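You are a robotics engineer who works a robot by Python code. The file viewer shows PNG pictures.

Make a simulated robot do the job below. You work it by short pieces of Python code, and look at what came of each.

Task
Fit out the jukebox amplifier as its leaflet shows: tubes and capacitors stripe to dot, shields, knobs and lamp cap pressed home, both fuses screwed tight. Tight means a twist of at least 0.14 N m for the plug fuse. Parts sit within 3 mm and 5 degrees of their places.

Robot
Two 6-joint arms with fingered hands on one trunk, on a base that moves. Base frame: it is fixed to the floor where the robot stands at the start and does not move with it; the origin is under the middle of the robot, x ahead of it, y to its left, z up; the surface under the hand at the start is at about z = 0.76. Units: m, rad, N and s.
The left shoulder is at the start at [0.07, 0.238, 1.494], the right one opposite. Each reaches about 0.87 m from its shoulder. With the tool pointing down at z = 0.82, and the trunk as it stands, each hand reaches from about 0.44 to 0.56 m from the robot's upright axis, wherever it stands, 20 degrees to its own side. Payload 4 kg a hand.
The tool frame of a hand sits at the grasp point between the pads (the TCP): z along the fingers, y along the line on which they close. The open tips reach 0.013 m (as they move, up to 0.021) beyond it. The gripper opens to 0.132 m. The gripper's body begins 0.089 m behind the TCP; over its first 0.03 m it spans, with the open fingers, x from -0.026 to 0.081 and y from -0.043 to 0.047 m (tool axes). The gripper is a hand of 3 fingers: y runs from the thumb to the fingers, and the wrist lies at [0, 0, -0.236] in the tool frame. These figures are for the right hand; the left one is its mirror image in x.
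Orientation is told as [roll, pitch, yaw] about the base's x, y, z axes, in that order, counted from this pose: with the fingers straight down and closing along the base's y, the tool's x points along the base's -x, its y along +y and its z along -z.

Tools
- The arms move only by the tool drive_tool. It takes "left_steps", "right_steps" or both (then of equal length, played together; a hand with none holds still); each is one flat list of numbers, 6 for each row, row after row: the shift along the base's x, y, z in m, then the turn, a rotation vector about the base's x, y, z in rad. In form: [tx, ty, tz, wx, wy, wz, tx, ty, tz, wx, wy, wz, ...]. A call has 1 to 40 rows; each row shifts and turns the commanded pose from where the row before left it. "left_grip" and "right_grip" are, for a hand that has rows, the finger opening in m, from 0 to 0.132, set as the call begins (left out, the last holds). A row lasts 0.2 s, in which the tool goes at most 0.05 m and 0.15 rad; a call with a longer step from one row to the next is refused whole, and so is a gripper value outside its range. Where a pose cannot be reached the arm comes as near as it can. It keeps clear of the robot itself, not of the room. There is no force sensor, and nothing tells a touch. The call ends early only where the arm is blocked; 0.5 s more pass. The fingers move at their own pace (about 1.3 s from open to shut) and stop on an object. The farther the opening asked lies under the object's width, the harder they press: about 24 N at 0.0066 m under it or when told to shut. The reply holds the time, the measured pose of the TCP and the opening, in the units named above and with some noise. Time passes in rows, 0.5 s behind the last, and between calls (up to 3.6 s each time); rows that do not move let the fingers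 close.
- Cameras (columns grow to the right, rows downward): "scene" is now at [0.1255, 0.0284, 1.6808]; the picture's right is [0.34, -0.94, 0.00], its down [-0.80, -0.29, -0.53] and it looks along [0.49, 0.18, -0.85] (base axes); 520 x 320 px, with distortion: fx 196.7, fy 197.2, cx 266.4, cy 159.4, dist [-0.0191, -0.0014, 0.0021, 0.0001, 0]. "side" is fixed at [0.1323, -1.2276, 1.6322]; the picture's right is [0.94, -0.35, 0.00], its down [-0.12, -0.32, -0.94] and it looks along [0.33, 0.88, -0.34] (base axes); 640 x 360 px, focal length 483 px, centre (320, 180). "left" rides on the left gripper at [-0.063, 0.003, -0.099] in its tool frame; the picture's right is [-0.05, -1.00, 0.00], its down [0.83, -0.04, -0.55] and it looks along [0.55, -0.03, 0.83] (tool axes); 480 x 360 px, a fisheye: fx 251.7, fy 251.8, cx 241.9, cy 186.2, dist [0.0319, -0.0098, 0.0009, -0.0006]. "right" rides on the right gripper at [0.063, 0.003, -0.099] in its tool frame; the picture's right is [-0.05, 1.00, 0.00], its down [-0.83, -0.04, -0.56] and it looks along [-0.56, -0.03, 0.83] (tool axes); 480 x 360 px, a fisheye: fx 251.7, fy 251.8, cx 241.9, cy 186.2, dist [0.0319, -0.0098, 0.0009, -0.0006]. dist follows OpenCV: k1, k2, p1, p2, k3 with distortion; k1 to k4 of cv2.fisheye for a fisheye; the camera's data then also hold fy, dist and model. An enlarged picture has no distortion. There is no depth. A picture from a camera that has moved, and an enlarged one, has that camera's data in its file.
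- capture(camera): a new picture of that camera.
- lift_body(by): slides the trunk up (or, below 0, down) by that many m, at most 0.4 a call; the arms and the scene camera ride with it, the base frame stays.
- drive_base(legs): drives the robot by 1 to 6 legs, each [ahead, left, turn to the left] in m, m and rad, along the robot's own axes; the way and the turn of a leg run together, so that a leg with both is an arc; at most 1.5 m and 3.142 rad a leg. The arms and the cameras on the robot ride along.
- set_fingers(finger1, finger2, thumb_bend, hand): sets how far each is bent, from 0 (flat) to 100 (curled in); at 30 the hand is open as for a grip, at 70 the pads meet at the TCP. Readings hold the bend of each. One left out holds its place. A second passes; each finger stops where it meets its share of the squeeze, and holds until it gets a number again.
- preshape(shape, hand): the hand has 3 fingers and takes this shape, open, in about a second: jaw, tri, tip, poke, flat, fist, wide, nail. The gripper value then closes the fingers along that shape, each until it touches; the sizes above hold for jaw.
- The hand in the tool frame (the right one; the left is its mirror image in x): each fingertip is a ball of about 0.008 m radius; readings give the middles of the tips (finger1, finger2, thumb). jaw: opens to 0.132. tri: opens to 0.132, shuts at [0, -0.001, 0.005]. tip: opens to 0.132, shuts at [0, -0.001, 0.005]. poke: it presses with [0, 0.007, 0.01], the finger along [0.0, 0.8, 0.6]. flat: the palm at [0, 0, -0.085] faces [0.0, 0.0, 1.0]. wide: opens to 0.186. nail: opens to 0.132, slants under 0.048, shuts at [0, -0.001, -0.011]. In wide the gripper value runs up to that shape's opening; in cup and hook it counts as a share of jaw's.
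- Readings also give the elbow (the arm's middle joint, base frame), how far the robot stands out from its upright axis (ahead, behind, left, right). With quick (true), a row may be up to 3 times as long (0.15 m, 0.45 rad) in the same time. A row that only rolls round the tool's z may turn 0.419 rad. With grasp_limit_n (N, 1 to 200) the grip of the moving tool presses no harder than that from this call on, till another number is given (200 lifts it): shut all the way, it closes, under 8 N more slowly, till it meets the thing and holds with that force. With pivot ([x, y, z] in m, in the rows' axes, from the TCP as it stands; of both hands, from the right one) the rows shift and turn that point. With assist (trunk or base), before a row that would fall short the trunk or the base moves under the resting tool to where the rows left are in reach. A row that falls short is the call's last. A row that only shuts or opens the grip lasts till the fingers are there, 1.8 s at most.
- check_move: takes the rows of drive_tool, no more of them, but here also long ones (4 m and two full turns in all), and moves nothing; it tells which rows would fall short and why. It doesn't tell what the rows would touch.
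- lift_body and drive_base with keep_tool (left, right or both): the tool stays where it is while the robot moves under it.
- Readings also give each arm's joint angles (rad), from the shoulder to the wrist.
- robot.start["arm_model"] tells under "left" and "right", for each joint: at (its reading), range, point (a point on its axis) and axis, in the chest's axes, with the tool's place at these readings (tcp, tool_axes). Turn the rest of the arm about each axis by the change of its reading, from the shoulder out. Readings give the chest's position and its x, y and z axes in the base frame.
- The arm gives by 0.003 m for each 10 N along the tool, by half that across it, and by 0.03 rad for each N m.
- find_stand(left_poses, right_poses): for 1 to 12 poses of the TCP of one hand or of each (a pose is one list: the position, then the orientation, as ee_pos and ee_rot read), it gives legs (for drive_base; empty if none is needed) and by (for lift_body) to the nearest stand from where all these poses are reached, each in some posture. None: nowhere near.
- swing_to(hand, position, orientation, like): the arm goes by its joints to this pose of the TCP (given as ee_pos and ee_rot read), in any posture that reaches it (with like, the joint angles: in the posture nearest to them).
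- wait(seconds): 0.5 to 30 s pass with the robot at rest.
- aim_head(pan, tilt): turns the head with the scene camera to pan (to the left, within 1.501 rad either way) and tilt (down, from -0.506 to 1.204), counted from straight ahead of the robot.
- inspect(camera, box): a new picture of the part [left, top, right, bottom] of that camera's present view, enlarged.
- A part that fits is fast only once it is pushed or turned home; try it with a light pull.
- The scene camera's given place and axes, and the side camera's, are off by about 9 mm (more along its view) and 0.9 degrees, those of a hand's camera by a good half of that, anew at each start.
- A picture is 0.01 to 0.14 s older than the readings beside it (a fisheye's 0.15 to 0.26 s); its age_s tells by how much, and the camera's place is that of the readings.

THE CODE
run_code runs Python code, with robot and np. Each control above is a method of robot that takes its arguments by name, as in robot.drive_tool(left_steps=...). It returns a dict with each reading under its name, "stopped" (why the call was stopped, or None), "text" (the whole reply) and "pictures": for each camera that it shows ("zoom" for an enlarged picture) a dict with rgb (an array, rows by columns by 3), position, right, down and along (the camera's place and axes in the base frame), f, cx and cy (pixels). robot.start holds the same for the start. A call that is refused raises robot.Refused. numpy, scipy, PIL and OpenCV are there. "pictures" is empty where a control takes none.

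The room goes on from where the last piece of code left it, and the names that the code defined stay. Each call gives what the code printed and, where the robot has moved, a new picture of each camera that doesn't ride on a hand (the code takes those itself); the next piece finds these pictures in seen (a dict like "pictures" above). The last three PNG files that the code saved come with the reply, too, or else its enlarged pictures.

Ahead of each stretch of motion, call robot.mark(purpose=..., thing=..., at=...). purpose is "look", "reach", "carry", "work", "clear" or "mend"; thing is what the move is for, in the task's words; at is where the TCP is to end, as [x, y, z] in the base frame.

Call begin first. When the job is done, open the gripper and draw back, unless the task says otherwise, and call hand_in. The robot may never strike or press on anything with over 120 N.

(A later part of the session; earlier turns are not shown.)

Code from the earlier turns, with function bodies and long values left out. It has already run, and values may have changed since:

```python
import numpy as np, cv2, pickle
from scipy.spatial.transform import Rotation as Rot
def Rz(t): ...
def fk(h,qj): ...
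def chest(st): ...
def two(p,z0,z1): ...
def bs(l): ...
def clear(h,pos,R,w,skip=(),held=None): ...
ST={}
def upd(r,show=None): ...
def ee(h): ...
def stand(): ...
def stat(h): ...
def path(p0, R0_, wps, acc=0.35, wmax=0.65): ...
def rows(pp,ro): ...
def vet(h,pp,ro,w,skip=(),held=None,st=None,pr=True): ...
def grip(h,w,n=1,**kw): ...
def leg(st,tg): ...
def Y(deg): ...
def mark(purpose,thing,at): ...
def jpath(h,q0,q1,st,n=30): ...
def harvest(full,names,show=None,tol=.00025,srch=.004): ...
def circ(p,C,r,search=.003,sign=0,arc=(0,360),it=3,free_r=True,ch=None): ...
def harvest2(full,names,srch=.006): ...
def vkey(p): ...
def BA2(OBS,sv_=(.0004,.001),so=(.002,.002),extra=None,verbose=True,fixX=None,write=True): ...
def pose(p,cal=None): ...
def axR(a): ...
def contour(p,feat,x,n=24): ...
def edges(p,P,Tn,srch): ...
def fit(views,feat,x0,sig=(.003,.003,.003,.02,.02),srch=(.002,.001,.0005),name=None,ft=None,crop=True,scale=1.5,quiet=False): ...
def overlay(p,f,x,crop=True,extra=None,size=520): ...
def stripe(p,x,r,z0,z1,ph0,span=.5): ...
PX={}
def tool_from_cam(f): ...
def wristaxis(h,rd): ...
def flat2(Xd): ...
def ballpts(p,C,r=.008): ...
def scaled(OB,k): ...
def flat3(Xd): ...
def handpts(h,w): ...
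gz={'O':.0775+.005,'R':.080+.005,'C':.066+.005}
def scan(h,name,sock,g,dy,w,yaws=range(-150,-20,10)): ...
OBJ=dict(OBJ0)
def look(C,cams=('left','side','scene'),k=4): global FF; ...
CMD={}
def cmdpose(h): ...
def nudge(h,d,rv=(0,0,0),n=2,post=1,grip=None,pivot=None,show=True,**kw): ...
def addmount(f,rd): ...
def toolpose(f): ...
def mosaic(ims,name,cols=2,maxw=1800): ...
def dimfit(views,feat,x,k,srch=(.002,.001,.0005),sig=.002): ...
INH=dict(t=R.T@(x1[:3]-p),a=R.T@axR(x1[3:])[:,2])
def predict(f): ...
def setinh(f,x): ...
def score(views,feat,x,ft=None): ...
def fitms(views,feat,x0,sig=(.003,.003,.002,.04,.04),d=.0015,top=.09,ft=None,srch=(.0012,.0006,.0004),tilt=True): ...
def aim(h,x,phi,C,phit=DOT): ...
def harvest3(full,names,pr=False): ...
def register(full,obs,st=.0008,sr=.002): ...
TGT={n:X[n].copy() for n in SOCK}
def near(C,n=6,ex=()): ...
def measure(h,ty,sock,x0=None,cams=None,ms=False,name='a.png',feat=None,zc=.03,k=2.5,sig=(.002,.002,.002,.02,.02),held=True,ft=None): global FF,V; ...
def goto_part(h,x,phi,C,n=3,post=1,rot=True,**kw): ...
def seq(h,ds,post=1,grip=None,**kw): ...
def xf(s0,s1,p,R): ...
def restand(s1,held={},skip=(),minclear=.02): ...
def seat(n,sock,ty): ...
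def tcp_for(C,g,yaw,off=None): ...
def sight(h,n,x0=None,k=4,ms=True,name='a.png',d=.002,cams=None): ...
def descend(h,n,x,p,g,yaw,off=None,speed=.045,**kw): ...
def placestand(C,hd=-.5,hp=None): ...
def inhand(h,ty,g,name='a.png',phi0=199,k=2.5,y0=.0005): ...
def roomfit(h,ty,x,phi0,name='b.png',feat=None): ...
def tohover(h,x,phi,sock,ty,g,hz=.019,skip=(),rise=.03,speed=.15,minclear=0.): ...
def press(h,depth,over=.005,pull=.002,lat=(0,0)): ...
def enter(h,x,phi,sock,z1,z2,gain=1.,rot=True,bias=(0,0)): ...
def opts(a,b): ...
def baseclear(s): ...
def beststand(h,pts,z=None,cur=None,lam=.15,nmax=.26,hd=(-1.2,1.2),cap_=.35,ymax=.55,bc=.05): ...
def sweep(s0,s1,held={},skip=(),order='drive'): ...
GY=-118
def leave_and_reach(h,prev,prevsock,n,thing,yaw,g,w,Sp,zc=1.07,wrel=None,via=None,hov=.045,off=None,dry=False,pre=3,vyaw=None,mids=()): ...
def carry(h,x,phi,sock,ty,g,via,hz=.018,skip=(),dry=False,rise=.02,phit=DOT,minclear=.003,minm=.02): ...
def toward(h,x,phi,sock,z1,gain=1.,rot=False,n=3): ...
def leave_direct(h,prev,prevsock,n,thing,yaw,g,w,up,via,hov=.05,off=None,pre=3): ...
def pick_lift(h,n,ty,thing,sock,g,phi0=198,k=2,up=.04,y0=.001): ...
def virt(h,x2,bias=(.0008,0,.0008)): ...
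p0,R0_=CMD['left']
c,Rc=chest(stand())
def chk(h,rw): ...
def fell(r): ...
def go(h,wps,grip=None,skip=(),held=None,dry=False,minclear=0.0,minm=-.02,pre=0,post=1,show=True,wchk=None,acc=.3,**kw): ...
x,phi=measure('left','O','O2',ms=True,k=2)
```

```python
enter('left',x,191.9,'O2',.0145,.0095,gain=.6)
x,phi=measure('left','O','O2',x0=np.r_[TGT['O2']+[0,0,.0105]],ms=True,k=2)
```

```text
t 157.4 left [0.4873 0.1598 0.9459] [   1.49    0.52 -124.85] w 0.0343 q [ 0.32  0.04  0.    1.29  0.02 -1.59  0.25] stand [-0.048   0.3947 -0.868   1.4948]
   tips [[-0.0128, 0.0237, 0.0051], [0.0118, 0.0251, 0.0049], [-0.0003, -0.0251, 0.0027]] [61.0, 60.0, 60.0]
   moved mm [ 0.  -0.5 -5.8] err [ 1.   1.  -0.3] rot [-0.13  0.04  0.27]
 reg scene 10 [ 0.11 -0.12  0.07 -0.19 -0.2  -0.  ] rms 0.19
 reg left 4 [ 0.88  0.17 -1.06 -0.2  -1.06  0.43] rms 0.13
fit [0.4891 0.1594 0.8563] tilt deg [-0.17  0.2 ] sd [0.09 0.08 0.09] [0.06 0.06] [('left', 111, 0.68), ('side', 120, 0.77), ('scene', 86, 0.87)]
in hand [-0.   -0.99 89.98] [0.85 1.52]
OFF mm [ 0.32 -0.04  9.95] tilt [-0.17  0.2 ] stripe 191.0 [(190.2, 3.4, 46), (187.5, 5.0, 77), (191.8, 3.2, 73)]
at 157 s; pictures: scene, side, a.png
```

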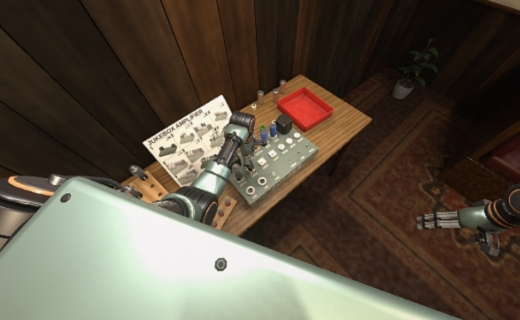

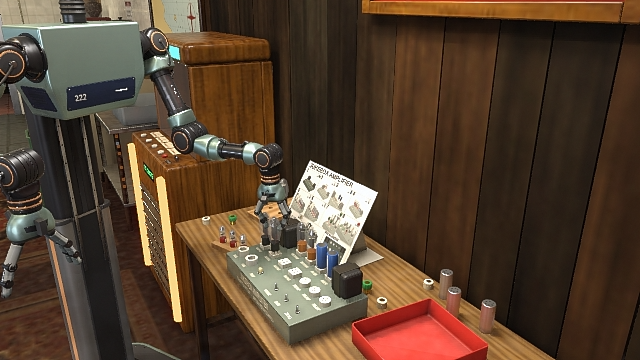

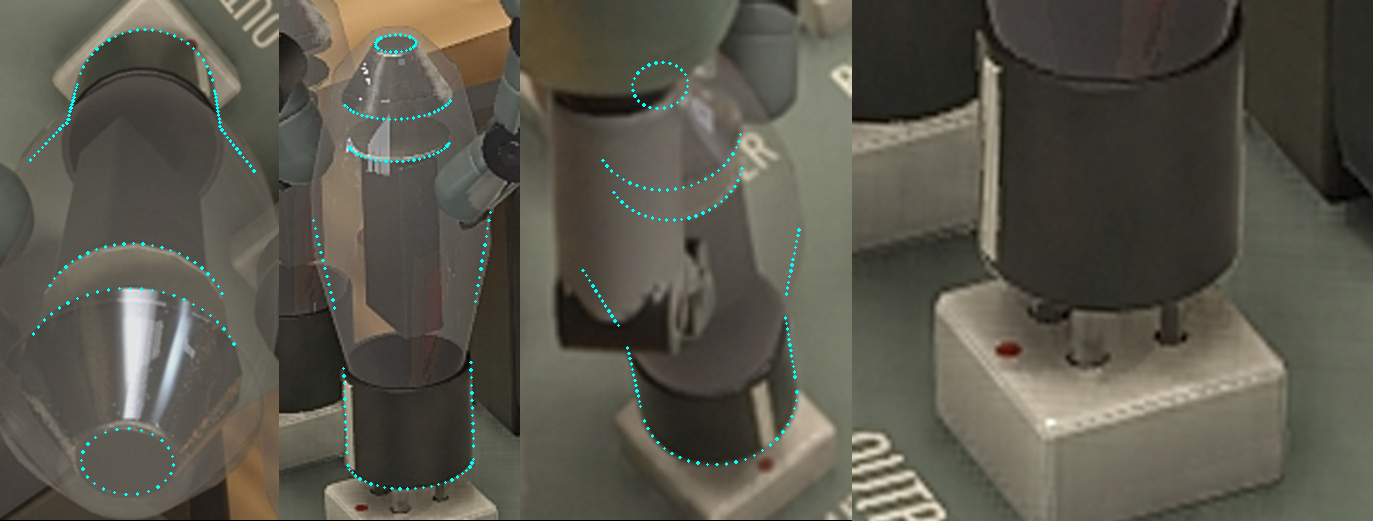

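```python
mark('work','second output tube',CMD['left'][0]-[0,0,.010])
press('left',.0103,over=.005,pull=.003,lat=(-.0003,0))
x,phi=measure('left','O','O2',x0=np.r_[TGT['O2']],ms=True,k=2,cams=('side','scene'))
for a in ['l2','r3']:
    for hd in [(-.31,-.3),(-.51,-.5),(-.71,-.7)]:
        s_,m=beststand('left',two(PX[a],.868,1.0)+[(.56,.52,1.075)],z=1.494,hd=hd,cur=stand(),cap_=.28);print(a,s_,m,round(baseclear(s_),3),(Rz(-s_[2])@[.56-s_[0],.52-s_[1],0]).round(3))
```

```text
t 159.8 left [0.4869 0.1588 0.9352] [   1.26    0.52 -124.96] w 0.0343 q [ 0.33  0.03  0.    1.26  0.02 -1.56  0.25] stand [-0.048   0.3947 -0.868   1.4936]
   tips [[-0.0129, 0.0229, 0.0046], [0.0118, 0.0251, 0.0049], [-0.0004, -0.0239, 0.0043]] [61.0, 60.0, 60.0]
   moved mm [ -0.4  -1.  -10.7] err [ 0.9  0.  -3.7] rot [0.   0.23 0.16]
 reg scene 10 [ 0.14 -0.12  0.08 -0.19 -0.24 -0.03] rms 0.18
 reg left 4 [ 0.22 -0.18 -0.42 -0.29 -0.31  0.14] rms 0.08
fit [0.4888 0.1594 0.846 ] tilt deg [ 0.03 -0.05] sd [0.11 0.12 0.1 ] [0.12 0.08] [('side', 115, 0.83), ('scene', 90, 0.82)]
in hand [ 0.27 -0.81 89.49] [0.56 1.25]
OFF mm [-0.02 -0.04 -0.39] tilt [ 0.03 -0.05] stripe 191.64999999999998 [(191.2, 3.5, 56), (192.1, 3.2, 66)]
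l2 [ 0.114  0.271 -0.31   1.494] 0.28 0.098 [0.349 0.373 0.   ]
l2 [ 0.052  0.359 -0.51   1.494] 0.28 0.075 [0.365 0.389 0.   ]
l2 [ 0.005  0.434 -0.7    1.494] 0.243 0.05 [0.369 0.423 0.   ]
r3 [ 0.157  0.304 -0.31   1.494] 0.166 0.05 [0.318 0.329 0.   ]
r3 [ 0.124  0.347 -0.505  1.494] 0.224 0.05 [0.298 0.362 0.   ]
r3 [ 0.038  0.407 -0.7    1.494] -0.166 0.05 [0.326 0.423 0.   ]
at 160 s; pictures: scene, side, a.png
```

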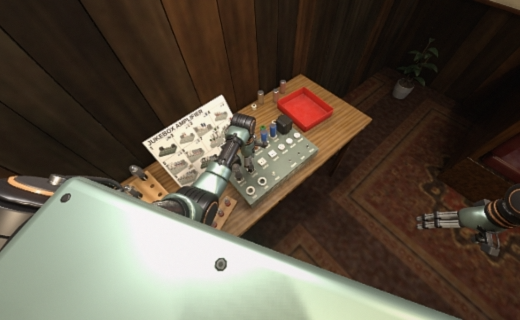

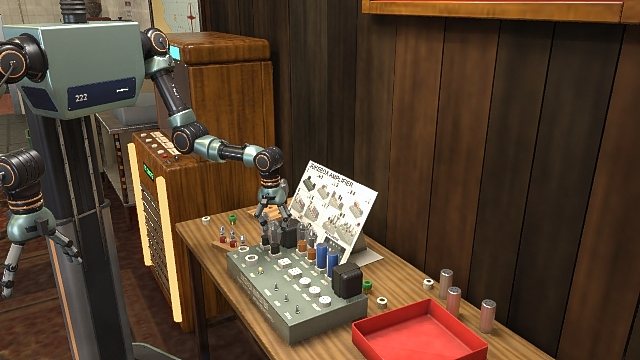

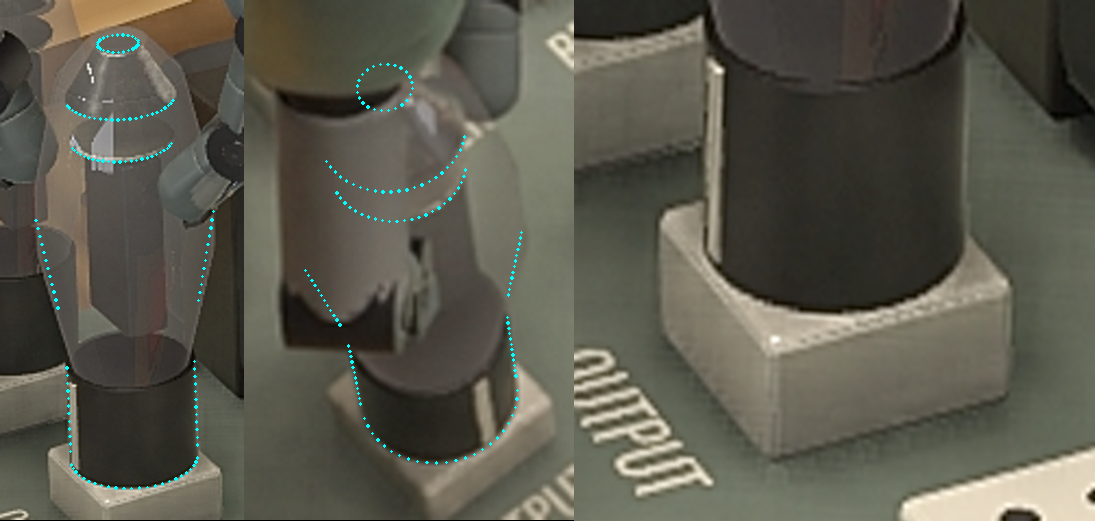

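```python
seat('l1','O2','O');Sp=np.array([.052,.355,-.51,1.494])
leave_and_reach('left','second output tube','O2','l2','third output tube',GY,gz['O'],.057,Sp,zc=1.01,via=(.60,.56),mids=[np.r_[PX['l2'][:2],.97]],hov=.05,vyaw=-112,dry=True)
```

```text
rows 13 margins [0.98 0.19 0.73 2.06 0.2  2.72] clear 22.6 mm iO1 row 0
  base clear 78 mm
  sweep left 82 mm leaflet
  sweep right 297 mm chassis
rows 9 margins [0.98 0.44 0.6  1.93 0.45 2.65] clear 24.6 mm l2 row 9
at 160 s; pictures: scene, side
```

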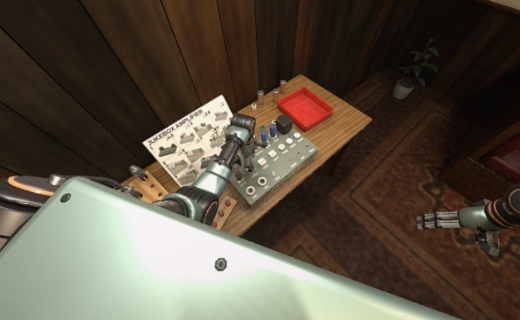

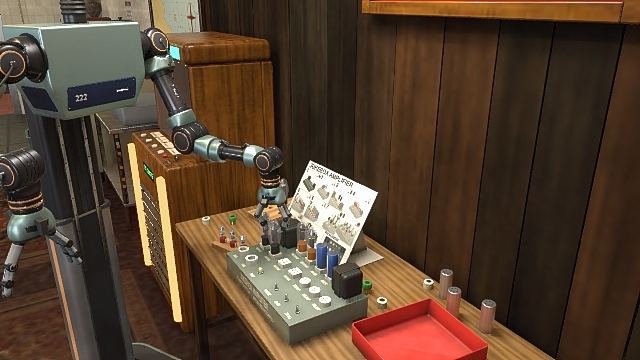

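```python
leave_and_reach('left','second output tube','O2','l2','third output tube',GY,gz['O'],.057,Sp,zc=1.015,via=(.62,.60),mids=[np.r_[PX['l2'][:2],.97]],hov=.05,vyaw=-116)
GOFF=(.0006,.0018)
x,p,R,f=sight('left','l2',OBJ['l2'][1]+[0,0,.0004],k=3)
descend('left','l2',x,(p+CMD['left'][0])/2,gz['O'],GY)
x,p,R,f=sight('left','l2',x,k=2,d=.001,name='b.png');print('at contact height',(R.T@(x[:3]+[0,0,.085]-p)*1000).round(2))
```

```text
rows 14 margins [0.96 0.19 0.8  1.93 0.19 2.75] clear 22.6 mm iO1 row 0
  base clear 78 mm
  sweep left 71 mm leaflet
  sweep right 297 mm chassis
rows 8 margins [0.96 0.4  0.6  1.91 0.55 2.65] clear 24.6 mm l2 row 8
rows 14 margins [0.96 0.19 0.8  1.93 0.19 2.75] clear 22.6 mm iO1 row 0
  base clear 78 mm
  sweep left 64 mm leaflet
  sweep right 298 mm chassis
stand [ 0.052   0.3564 -0.495   1.4939] wanted [ 0.052  0.355 -0.51   1.494]
t 167.4 left [0.6157 0.6091 1.012 ] [  -0.11   -0.17 -114.65] w 0.057 q [-0.2   0.96  0.    1.7   0.95 -1.44  0.17] stand [ 0.052   0.3564 -0.495   1.4939]
   tips [[-0.012, 0.0353, 0.0055], [0.0121, 0.0357, 0.0048], [0.0006, -0.0375, 0.0043]] [53.0, 53.0, 52.0]
t 167.4 right [ 0.2051 -0.2065  1.0895] [  0.     0.   -28.53] w 0.132 q [-0.05  0.88  0.    1.93  0.9  -1.75 -1.29] stand [ 0.052   0.3564 -0.495   1.4939]
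   tips [[0.0114, 0.0746, 0.0054], [-0.0122, 0.0745, 0.005], [0.0001, -0.0752, 0.0045]] [30.0, 30.0, 30.0]
rows 8 margins [0.96 0.41 0.59 1.93 0.55 2.64] clear 24.6 mm l2 row 8
t 169.5 left [0.6717 0.6889 0.9189] [   0.     -0.29 -117.63] w 0.057 q [ 0.07  0.77  0.    1.05  0.82 -1.28 -0.36] stand [ 0.0519  0.3564 -0.495   1.4947]
   tips [[-0.012, 0.0353, 0.0055], [0.0121, 0.0357, 0.0048], [0.0006, -0.0375, 0.0043]] [53.0, 53.0, 52.0]
   err mm [-0.6  0.6 -0.6] rot deg [-0.25  0.13  0.37]
fit [0.6748 0.6879 0.7799] tilt deg [-0.07 -0.02] sd [0.08 0.07 0.18] [0.04 0.04] [('left', 121, 0.81)]
part in tool [  2.39   3.27 139.35] tool [0.6715 0.6877 0.9193] cmd [0.6723 0.6883 0.9195] [(197.8, 3.9, 57)]
rows 7 margins [1.23 0.59 0.27 2.06 0.73 2.51] clear 27.3 mm r3 row 7
t 171.4 left [0.6728 0.6884 0.8697] [   0.     -0.17 -117.51] w 0.057 q [ 0.21  0.67  0.    0.78  0.73 -1.16 -0.49] stand [ 0.0519  0.3564 -0.495   1.4947]
   tips [[-0.012, 0.0353, 0.0055], [0.0121, 0.0357, 0.0048], [0.0006, -0.0375, 0.0043]] [53.0, 53.0, 52.0]
   err mm [-0.5 -0.1 -0.3] rot deg [-0.15  0.08  0.49]
fit [0.6739 0.6876 0.7803] tilt deg [-0.11 -0.05] sd [0.09 0.09 0.15] [0.04 0.04] [('left', 125, 0.79)]
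part in tool [ 0.65  1.53 90.95] tool [0.6725 0.6879 0.8712] cmd [0.6733 0.6885 0.87  ] [(197.4, 3.8, 67)]
at contact height [0.39 1.33 5.95]
at 171 s; pictures: scene, side, a.png, b.png
```

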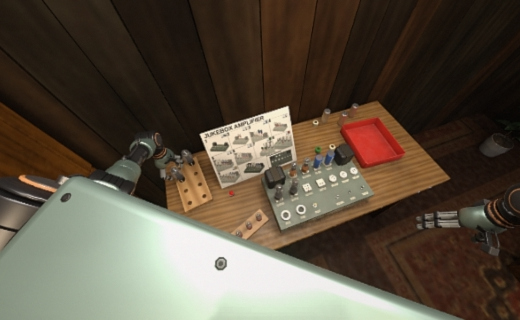

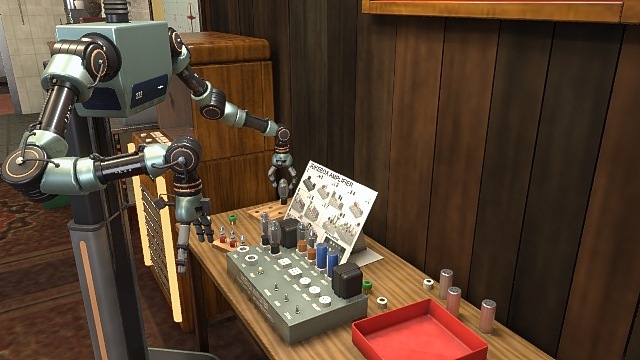

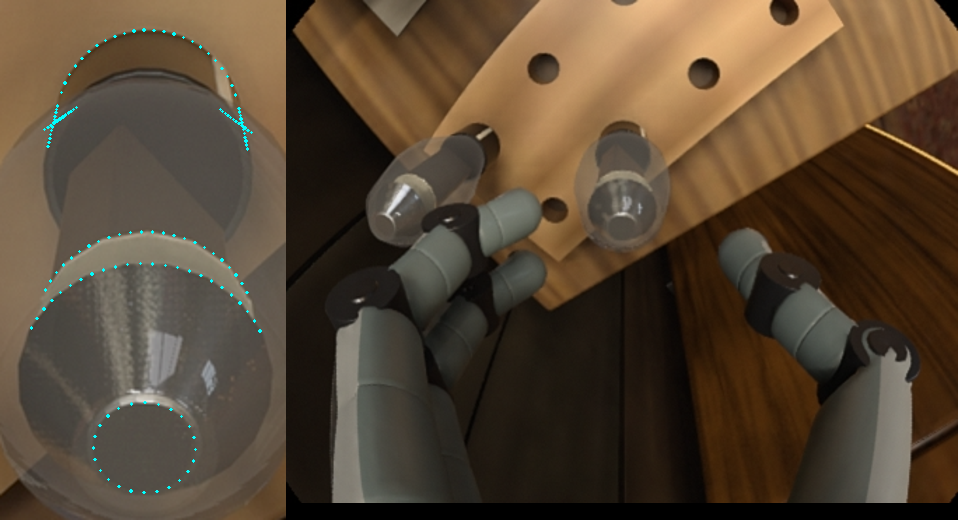

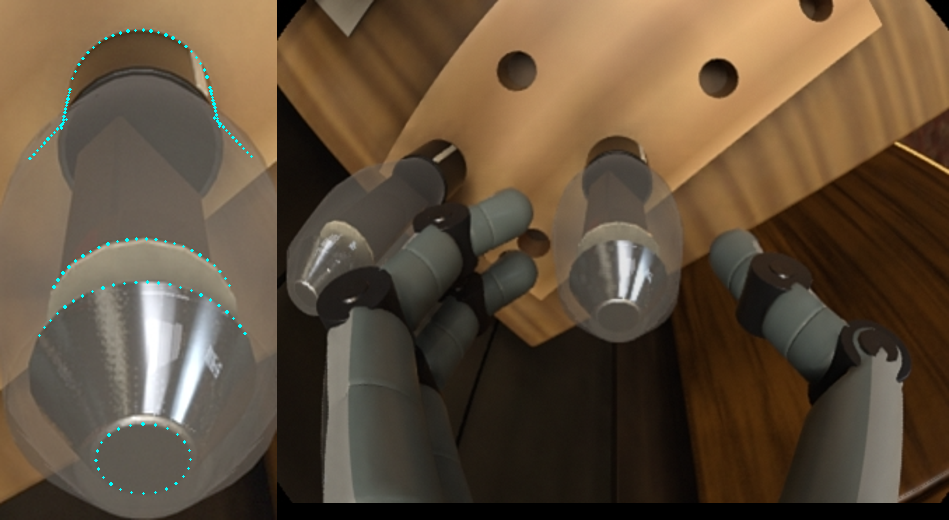

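```python
def shuttle(h,n,ty,thing,sock,g,wps,hp,phi0,k=2,hd=None,mc=.015):
    grip(h,0.0);mark('carry',thing,TGT[sock]+[0,0,g]);p0=CMD[h][0]
    go(h,[(p0+[0,0,.018],None,.04),(p0+[0,0,.05],None,.12,.015)]+wps,skip=(n,'rack','rack2','table'),held=(ty,g),post=0,show=False)
    restand(placestand(TGT[sock],hd=stand()[2] if hd is None else hd,hp=np.r_[hp,0]),held={h:(ty,g)},skip=(n,),minclear=mc)
    x,phi=inhand(h,ty,g-.001,phi0=phi0,k=k,y0=.001);x2,st=roomfit(h,ty,x,phi0);return x,x2,phi,st
x,x2,phi,st=shuttle('left','l2','O','third output tube','O3',.090,[((.57,.53,1.09),Y(GY-7),.18)],(.44,.42),191)
```

```text
t 172.9 left [0.6728 0.6885 0.8699] [   0.     -0.17 -117.51] w 0.034 q [ 0.21  0.67  0.    0.78  0.73 -1.16 -0.49] stand [ 0.0519  0.3564 -0.495   1.4947]
   tips [[-0.0124, 0.0238, 0.0047], [0.0127, 0.025, 0.0052], [-0.0003, -0.026, 0.004]] [61.0, 60.0, 59.0]
rows 14 margins [0.97 0.42 0.27 1.95 0.28 2.51] clear 32.5 mm r3 row 0
  base clear 76 mm
  sweep left 23 mm iO1
  sweep right 294 mm chassis
stand [-0.0811 -0.0655 -0.484   1.493 ] wanted [-0.0849 -0.07   -0.495   1.494 ]
t 179.6 left [0.4369 0.11   1.0896] [   0.     -0.06 -123.76] w 0.0339 q [-0.15  0.94  0.    2.05  0.93 -1.7   0.28] stand [-0.0811 -0.0655 -0.484   1.493 ]
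   tips [[-0.0124, 0.0238, 0.0047], [0.0117, 0.025, 0.0054], [0.0, -0.0254, 0.0034]] [61.0, 60.0, 60.0]
t 179.6 right [ 0.078  -0.6283  1.0891] [  0.23   0.11 -27.85] w 0.132 q [-0.05  0.88  0.    1.93  0.9  -1.75 -1.29] stand [-0.0811 -0.0655 -0.484   1.493 ]
   tips [[0.0114, 0.0746, 0.0054], [-0.0122, 0.0745, 0.005], [0.0001, -0.0752, 0.0045]] [30.0, 30.0, 30.0]
fit [0.4365 0.1104 0.9994] tilt deg [-0.6   0.22] sd [0.12 0.11 0.25] [0.09 0.08] [('left', 111, 0.77)]
fit [0.4364 0.1105 0.9994] tilt deg [-0.59  0.25] sd [0.11 0.12 0.25] [0.09 0.08] [('left', 109, 0.78)]
in hand [-0.32  0.78 89.98] [ 0.68 -0.22]
stripe (192.8, 2.9, 40)
fit [0.4367 0.1104 0.9995] tilt deg [-0.73  0.19] sd [0.12 0.13 0.09] [0.09 0.08] [('side', 122, 0.75), ('scene', 122, 0.79)]
room [ 0.4367  0.1104  0.9995 -0.0128  0.0034] [(194.4, 3.4, 85), (191.8, 3.3, 85)]
at 180 s; pictures: scene, side, a.png, b.png
```

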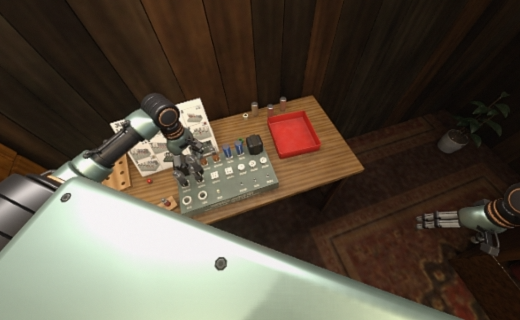

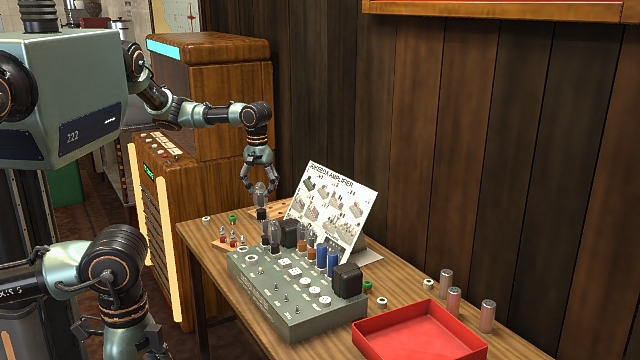

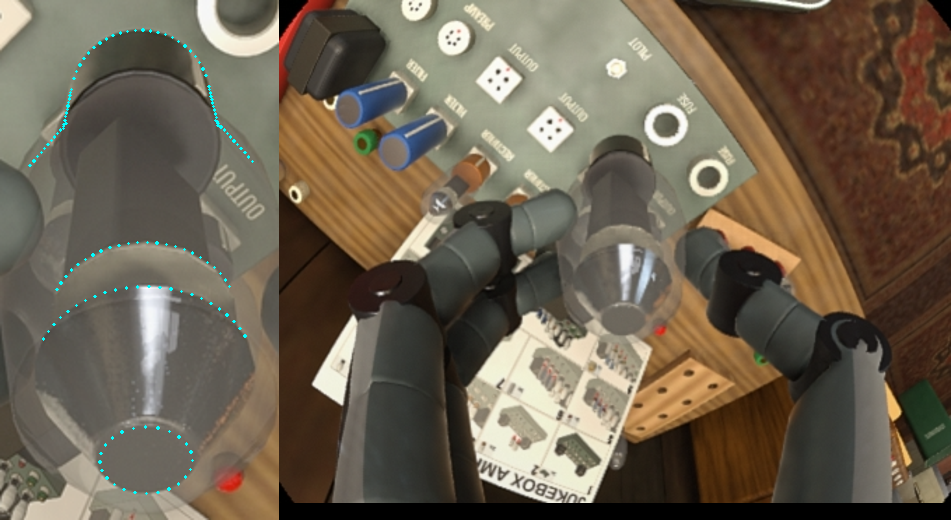

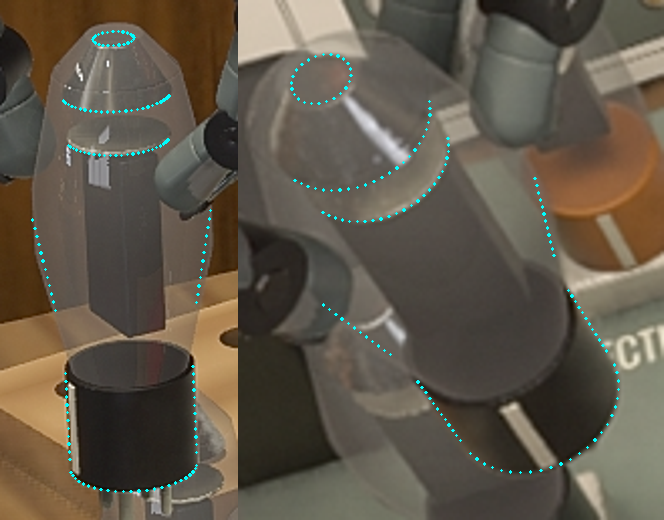

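```python
carry('left',virt('left',(x+x2)/2),192.2,'O3','O',.090,[np.r_[TGT['O3'][:2]+[-.005,-.002],1.04,.04]],skip=('l2',))
x,phi=measure('left','O','O3',ms=True,k=2)
```

```text
rows 9 margins [1.02 0.46 0.47 1.96 0.2  2.75] clear 23.1 mm chassis row 9
t 181.9 left [0.4993 0.0903 0.9571] [   0.      0.46 -124.96] w 0.0338 q [ 0.08  0.48  0.    1.51  0.47 -1.59 -0.16] stand [-0.0811 -0.0655 -0.484   1.4936]
   tips [[-0.0117, 0.022, 0.0043], [0.0117, 0.025, 0.0054], [0.0, -0.0254, 0.0034]] [61.0, 60.0, 60.0]
   err mm [-1.2  0.7  2. ] rot deg [-0.28 -0.03  0.93]
 reg scene 10 [ 0.22 -0.07  0.05 -0.02 -0.32 -0.2 ] rms 0.31
 reg left 4 [ 0.73 -0.55 -0.37 -0.97 -0.93  0.69] rms 0.14
fit [0.5012 0.0901 0.8663] tilt deg [-0.14 -0.09] sd [0.08 0.08 0.09] [0.06 0.06] [('left', 117, 0.63), ('side', 121, 0.77), ('scene', 123, 0.7)]
in hand [ 0.05  0.86 90.3 ] [ 0.68 -0.11]
OFF mm [-0.6  -0.51 19.98] tilt [-0.14 -0.09] stripe 191.03333333333333 [(190.4, 3.4, 33), (191.9, 3.9, 60), (190.8, 3.3, 73)]
at 182 s; pictures: scene, side, a.png
```

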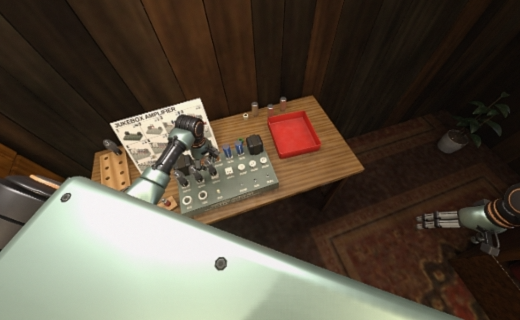

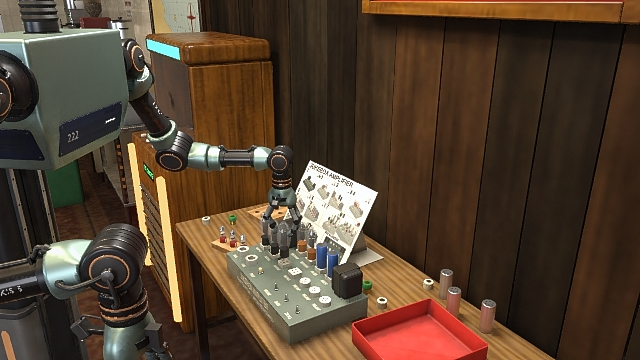

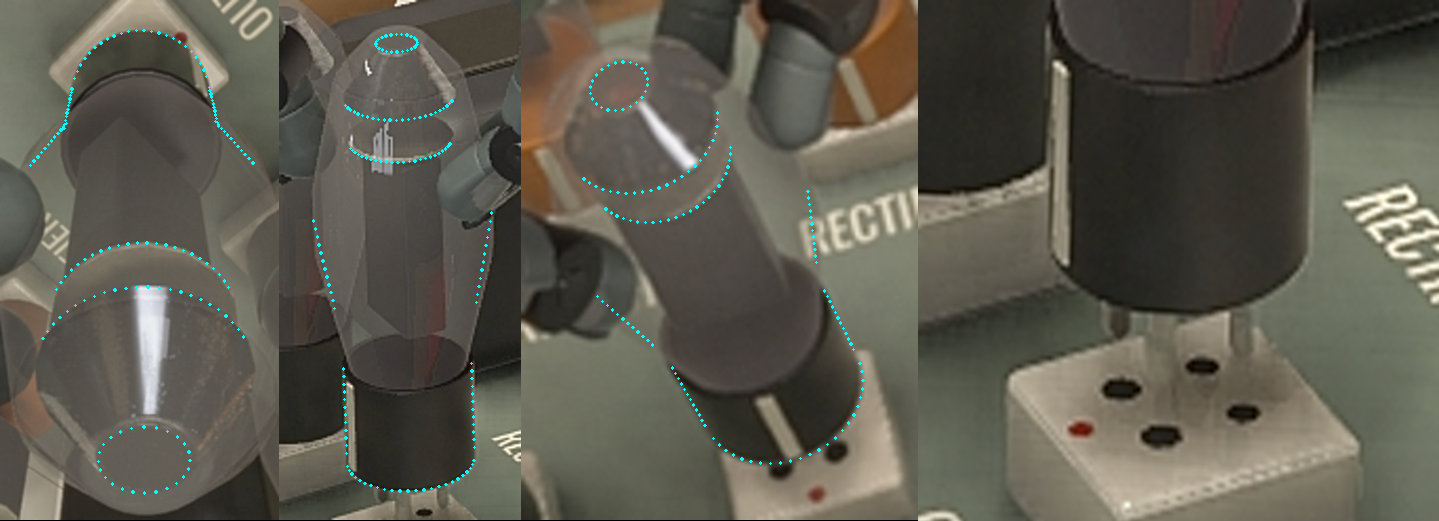

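```python
enter('left',x,None,'O3',.016,.0105,gain=.4,rot=False)
x,phi=measure('left','O','O3',x0=np.r_[TGT['O3']+[0,0,.010]],ms=True,k=2)
```

```text
t 183.4 left [0.5018 0.0878 0.9477] [  -0.34    0.52 -125.54] w 0.0338 q [ 0.09  0.46  0.    1.47  0.45 -1.57 -0.18] stand [-0.0811 -0.0655 -0.484   1.4936]
   tips [[-0.0117, 0.022, 0.0043], [0.0117, 0.025, 0.0054], [-0.0005, -0.0254, 0.0031]] [62.0, 60.0, 60.0]
   moved mm [ 2.5 -2.5 -9.4] err [ 1.  -2.1  2.1] rot [-0.03  0.21  0.36]
 reg scene 10 [ 0.22 -0.07  0.04 -0.01 -0.31 -0.21] rms 0.32
 reg left 4 [ 0.75  0.16 -0.69 -1.54 -1.57  4.79] rms 0.45
fit [0.502  0.0899 0.8573] tilt deg [0.66 0.38] sd [0.08 0.1  0.09] [0.06 0.05] [('left', 112, 0.74), ('side', 124, 0.76), ('scene', 123, 0.76)]
in hand [ 0.73 -0.05 90.29] [0.25 0.39]
OFF mm [ 0.24 -0.72 10.95] tilt [0.66 0.38] stripe 182.9 [(168.6, 3.5, 69), (190.1, 3.4, 52), (190.0, 3.3, 72)]
at 183 s; pictures: scene, side, a.png
```

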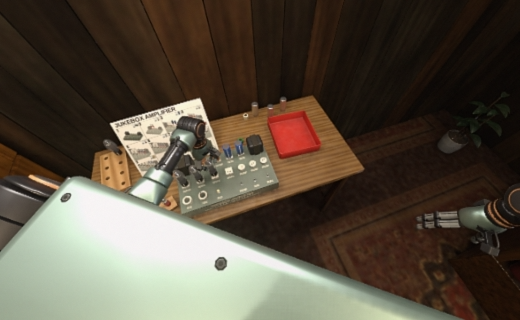

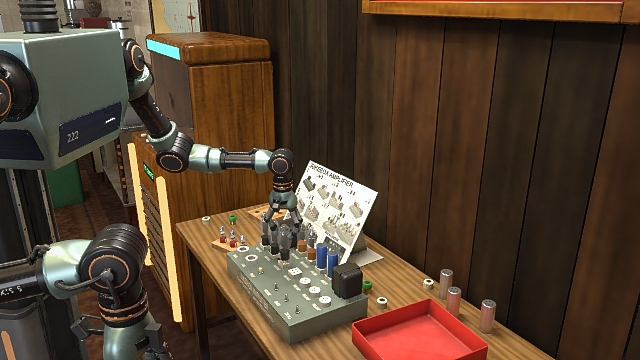

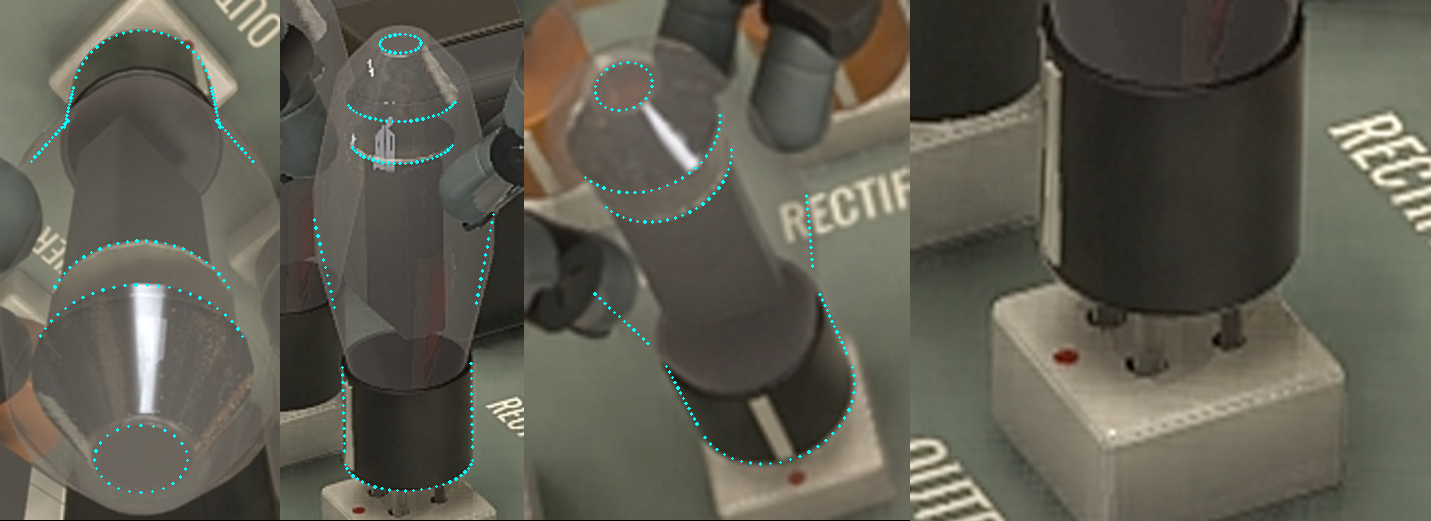

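```python
def home(h,x,sock,g,seatz=-.0005,over=.005,pull=.003,gain=.7):
    top=x[:3]+axR(x[3:])@[0,0,g];lat=gain*(TGT[sock][:2]-top[:2]);d=x[2]-TGT[sock][2]-seatz;e=float(np.clip(ee(h)[0][2]-CMD[h][0][2],-.002,.002))*.5;d-=e
    n=max(2,int(np.ceil((d+over-.003)/.003)))
    return seq(h,[((lat[0],lat[1],-.003),2),((0,0,-(d+over-.003)),n),((0,0,0),2),((0,0,over+pull),2)])
mark('work','third output tube',CMD['left'][0]-[0,0,.010])
home('left',x,'O3',.085)
x,phi=measure('left','O','O3',x0=np.r_[TGT['O3']],ms=True,k=2,cams=('side','scene'))
```

```text
t 185.9 left [0.5005 0.0896 0.9363] [  -0.4     0.34 -125.54] w 0.0332 q [ 0.09  0.45  0.    1.44  0.44 -1.55 -0.19] stand [-0.081  -0.0655 -0.484   1.4948]
   tips [[-0.0124, 0.0218, 0.0037], [0.0117, 0.025, 0.0054], [-0.0009, -0.0254, 0.0041]] [62.0, 61.0, 60.0]
   moved mm [ -1.3   1.8 -11.4] err [ 0.3 -1.4 -1.9] rot [-0.14  0.36  0.36]
 reg scene 10 [ 0.18 -0.07  0.03 -0.02 -0.24 -0.2 ] rms 0.31
 reg left 4 [ 0.57 -0.12 -1.12 -1.17 -0.95  0.03] rms 0.17
fit [0.5018 0.0906 0.8459] tilt deg [-0.01 -0.  ] sd [0.11 0.13 0.1 ] [0.09 0.08] [('side', 125, 0.78), ('scene', 119, 0.83)]
in hand [ 0.52  0.5  90.19] [ 0.35 -0.44]
OFF mm [ 0.    0.02 -0.42] tilt [-0.01 -0.  ] stripe 190.25 [(189.8, 3.4, 63), (190.7, 3.2, 65)]
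at 186 s; pictures: scene, side, a.png
```

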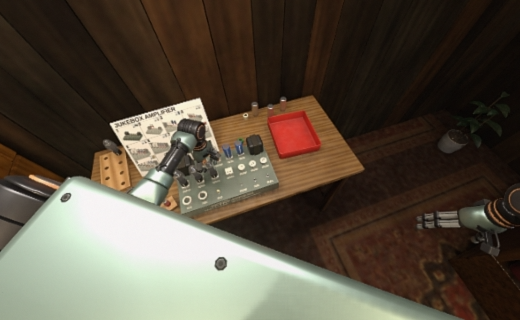

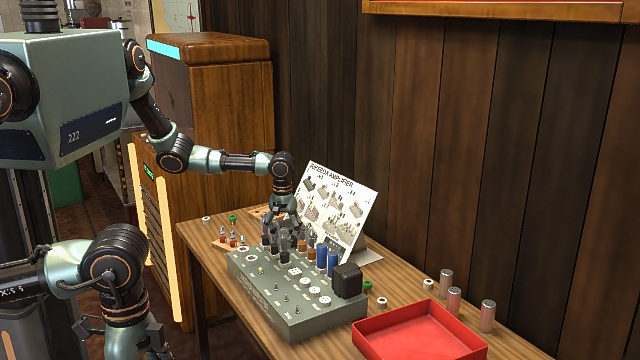

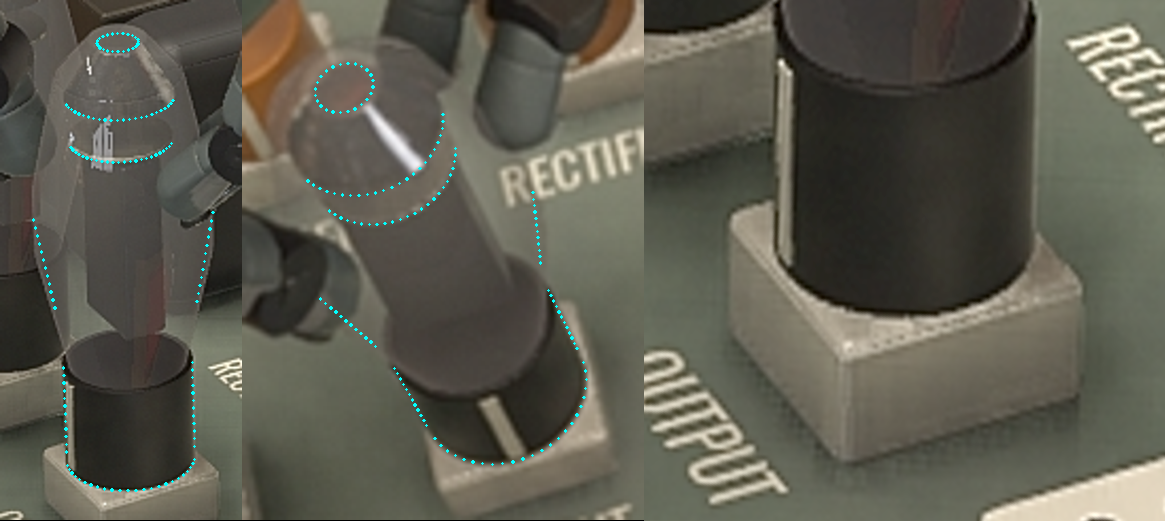

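```python
seat('l2','O3','O')
Sp,m=beststand('left',two(PX['r3'],.868,1.07)+[(.60,.55,1.09)],z=1.494,hd=(-.5,-.4),cap_=.28,bc=.06);print(Sp,m)
leave_and_reach('left','third output tube','O3','r3','fourth output tube',GY,gz['O'],.057,Sp,zc=1.07,hov=.05)
x,p,R,f=sight('left','r3',OBJ['r3'][1]+[0,0,.0004],k=3)
descend('left','r3',x,(p+CMD['left'][0])/2,gz['O'],GY)
x,p,R,f=sight('left','r3',x,k=2,d=.001,name='b.png');print('at contact height',(R.T@(x[:3]+[0,0,.085]-p)*1000).round(2))
```

```text
[ 0.135  0.332 -0.427  1.494] 0.194
rows 11 margins [1.24 0.45 0.78 1.97 0.18 2.8 ] clear 20.6 mm iO2 row 0
  base clear 60 mm
  sweep left 27 mm leaflet
  sweep right 242 mm sK3
rows 8 margins [1.29 0.45 0.52 1.97 0.36 2.61] clear 24.1 mm r3 row 8
rows 11 margins [1.24 0.45 0.78 1.97 0.18 2.8 ] clear 20.6 mm iO2 row 0
  base clear 60 mm
  sweep left 27 mm leaflet
  sweep right 243 mm sK3
stand [ 0.1439  0.3372 -0.437   1.4949] wanted [ 0.135  0.332 -0.427  1.494]
t 192.9 left [0.7701 0.6415 1.0729] [   0.17    0.   -117.97] w 0.0564 q [ 0.13  0.92  0.    1.47  0.92 -1.64 -0.13] stand [ 0.1439  0.3372 -0.437   1.4949]
   tips [[-0.0122, 0.0358, 0.0045], [0.012, 0.0361, 0.0057], [0.0, -0.037, 0.0037]] [53.0, 53.0, 53.0]
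t 192.9 right [ 0.3253 -0.2149  1.0907] [  0.23  -0.06 -25.15] w 0.132 q [-0.05  0.88  0.    1.93  0.9  -1.75 -1.29] stand [ 0.1439  0.3372 -0.437   1.4949]
   tips [[0.0114, 0.0746, 0.0054], [-0.0122, 0.0745, 0.005], [0.0001, -0.0752, 0.0045]] [30.0, 30.0, 30.0]
rows 9 margins [1.27 0.44 0.61 1.96 0.37 2.65] clear 23.9 mm r3 row 9
t 195.1 left [0.7599 0.6425 0.92  ] [   0.11   -0.29 -117.51] w 0.0564 q [ 0.18  0.65  0.    1.07  0.66 -1.35 -0.35] stand [ 0.144   0.3375 -0.437   1.4933]
   tips [[-0.0122, 0.0358, 0.0045], [0.012, 0.0361, 0.0057], [0.0, -0.037, 0.0037]] [53.0, 53.0, 53.0]
   err mm [-1.1 -0.6  0.5] rot deg [-0.31  0.03  0.49]
fit [0.7629 0.6423 0.78  ] tilt deg [-0.07  0.01] sd [0.08 0.07 0.18] [0.04 0.04] [('left', 122, 0.8)]
part in tool [  1.9    3.17 139.66] tool [0.7598 0.6426 0.9196] cmd [0.761  0.6431 0.9195] [(197.6, 3.5, 62)]
rows 7 margins [1.33 0.71 0.31 2.21 0.65 2.55] clear 35.5 mm leaflet row 0
t 197.2 left [0.7615 0.6416 0.8685] [   0.11   -0.23 -117.51] w 0.0564 q [ 0.29  0.56  0.    0.8   0.59 -1.2  -0.46] stand [ 0.144   0.3375 -0.437   1.4933]
   tips [[-0.0122, 0.0358, 0.0045], [0.012, 0.0361, 0.0057], [0.0, -0.037, 0.0037]] [53.0, 53.0, 53.0]
   err mm [-0.1 -1.3 -1.4] rot deg [-0.26  0.01  0.49]
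fit [0.7642 0.6432 0.7799] tilt deg [-0.05 -0.02] sd [0.09 0.09 0.14] [0.04 0.05] [('left', 118, 0.72)]
part in tool [ 2.58  0.83 89.66] tool [0.7626 0.6416 0.8696] cmd [0.7616 0.6429 0.8699] [(197.6, 3.7, 62)]
at contact height [2.23 0.73 4.66]
at 197 s; pictures: scene, side, a.png, b.png
```

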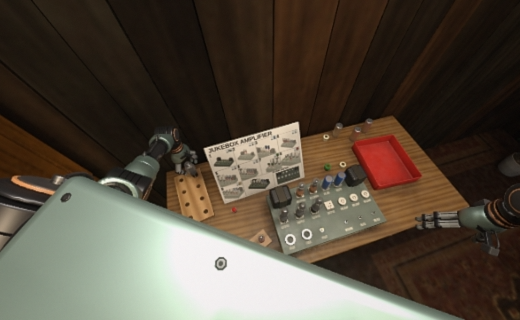

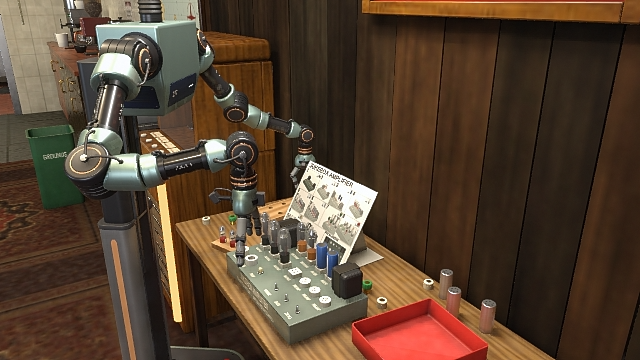

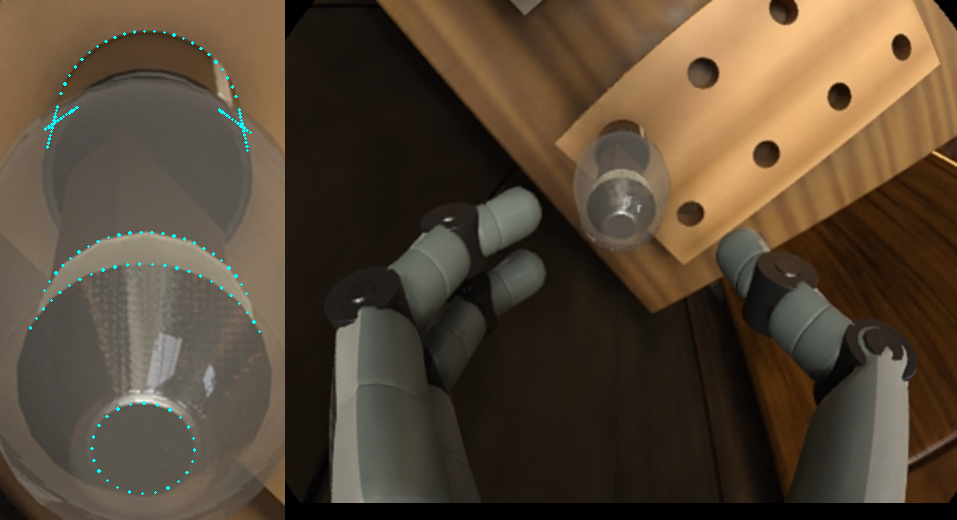

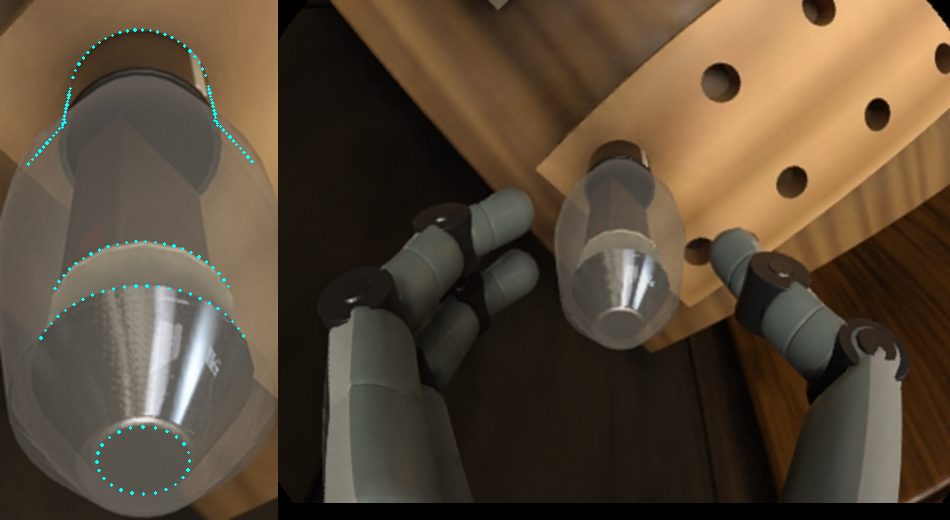

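```python
import inspect as _I
print(stand() if callable(stand) else stand)
print(CMD)
```

```text
[ 0.144   0.3375 -0.437   1.4933]
{'left': (array([0.7616, 0.6429, 0.8699]), array([[ 0.4695,  0.8829,  0.    ],
       [ 0.8829, -0.4695,  0.    ],
       [ 0.    ,  0.    , -1.    ]]))}
at 197 s; pictures: none, as the robot has not moved
```

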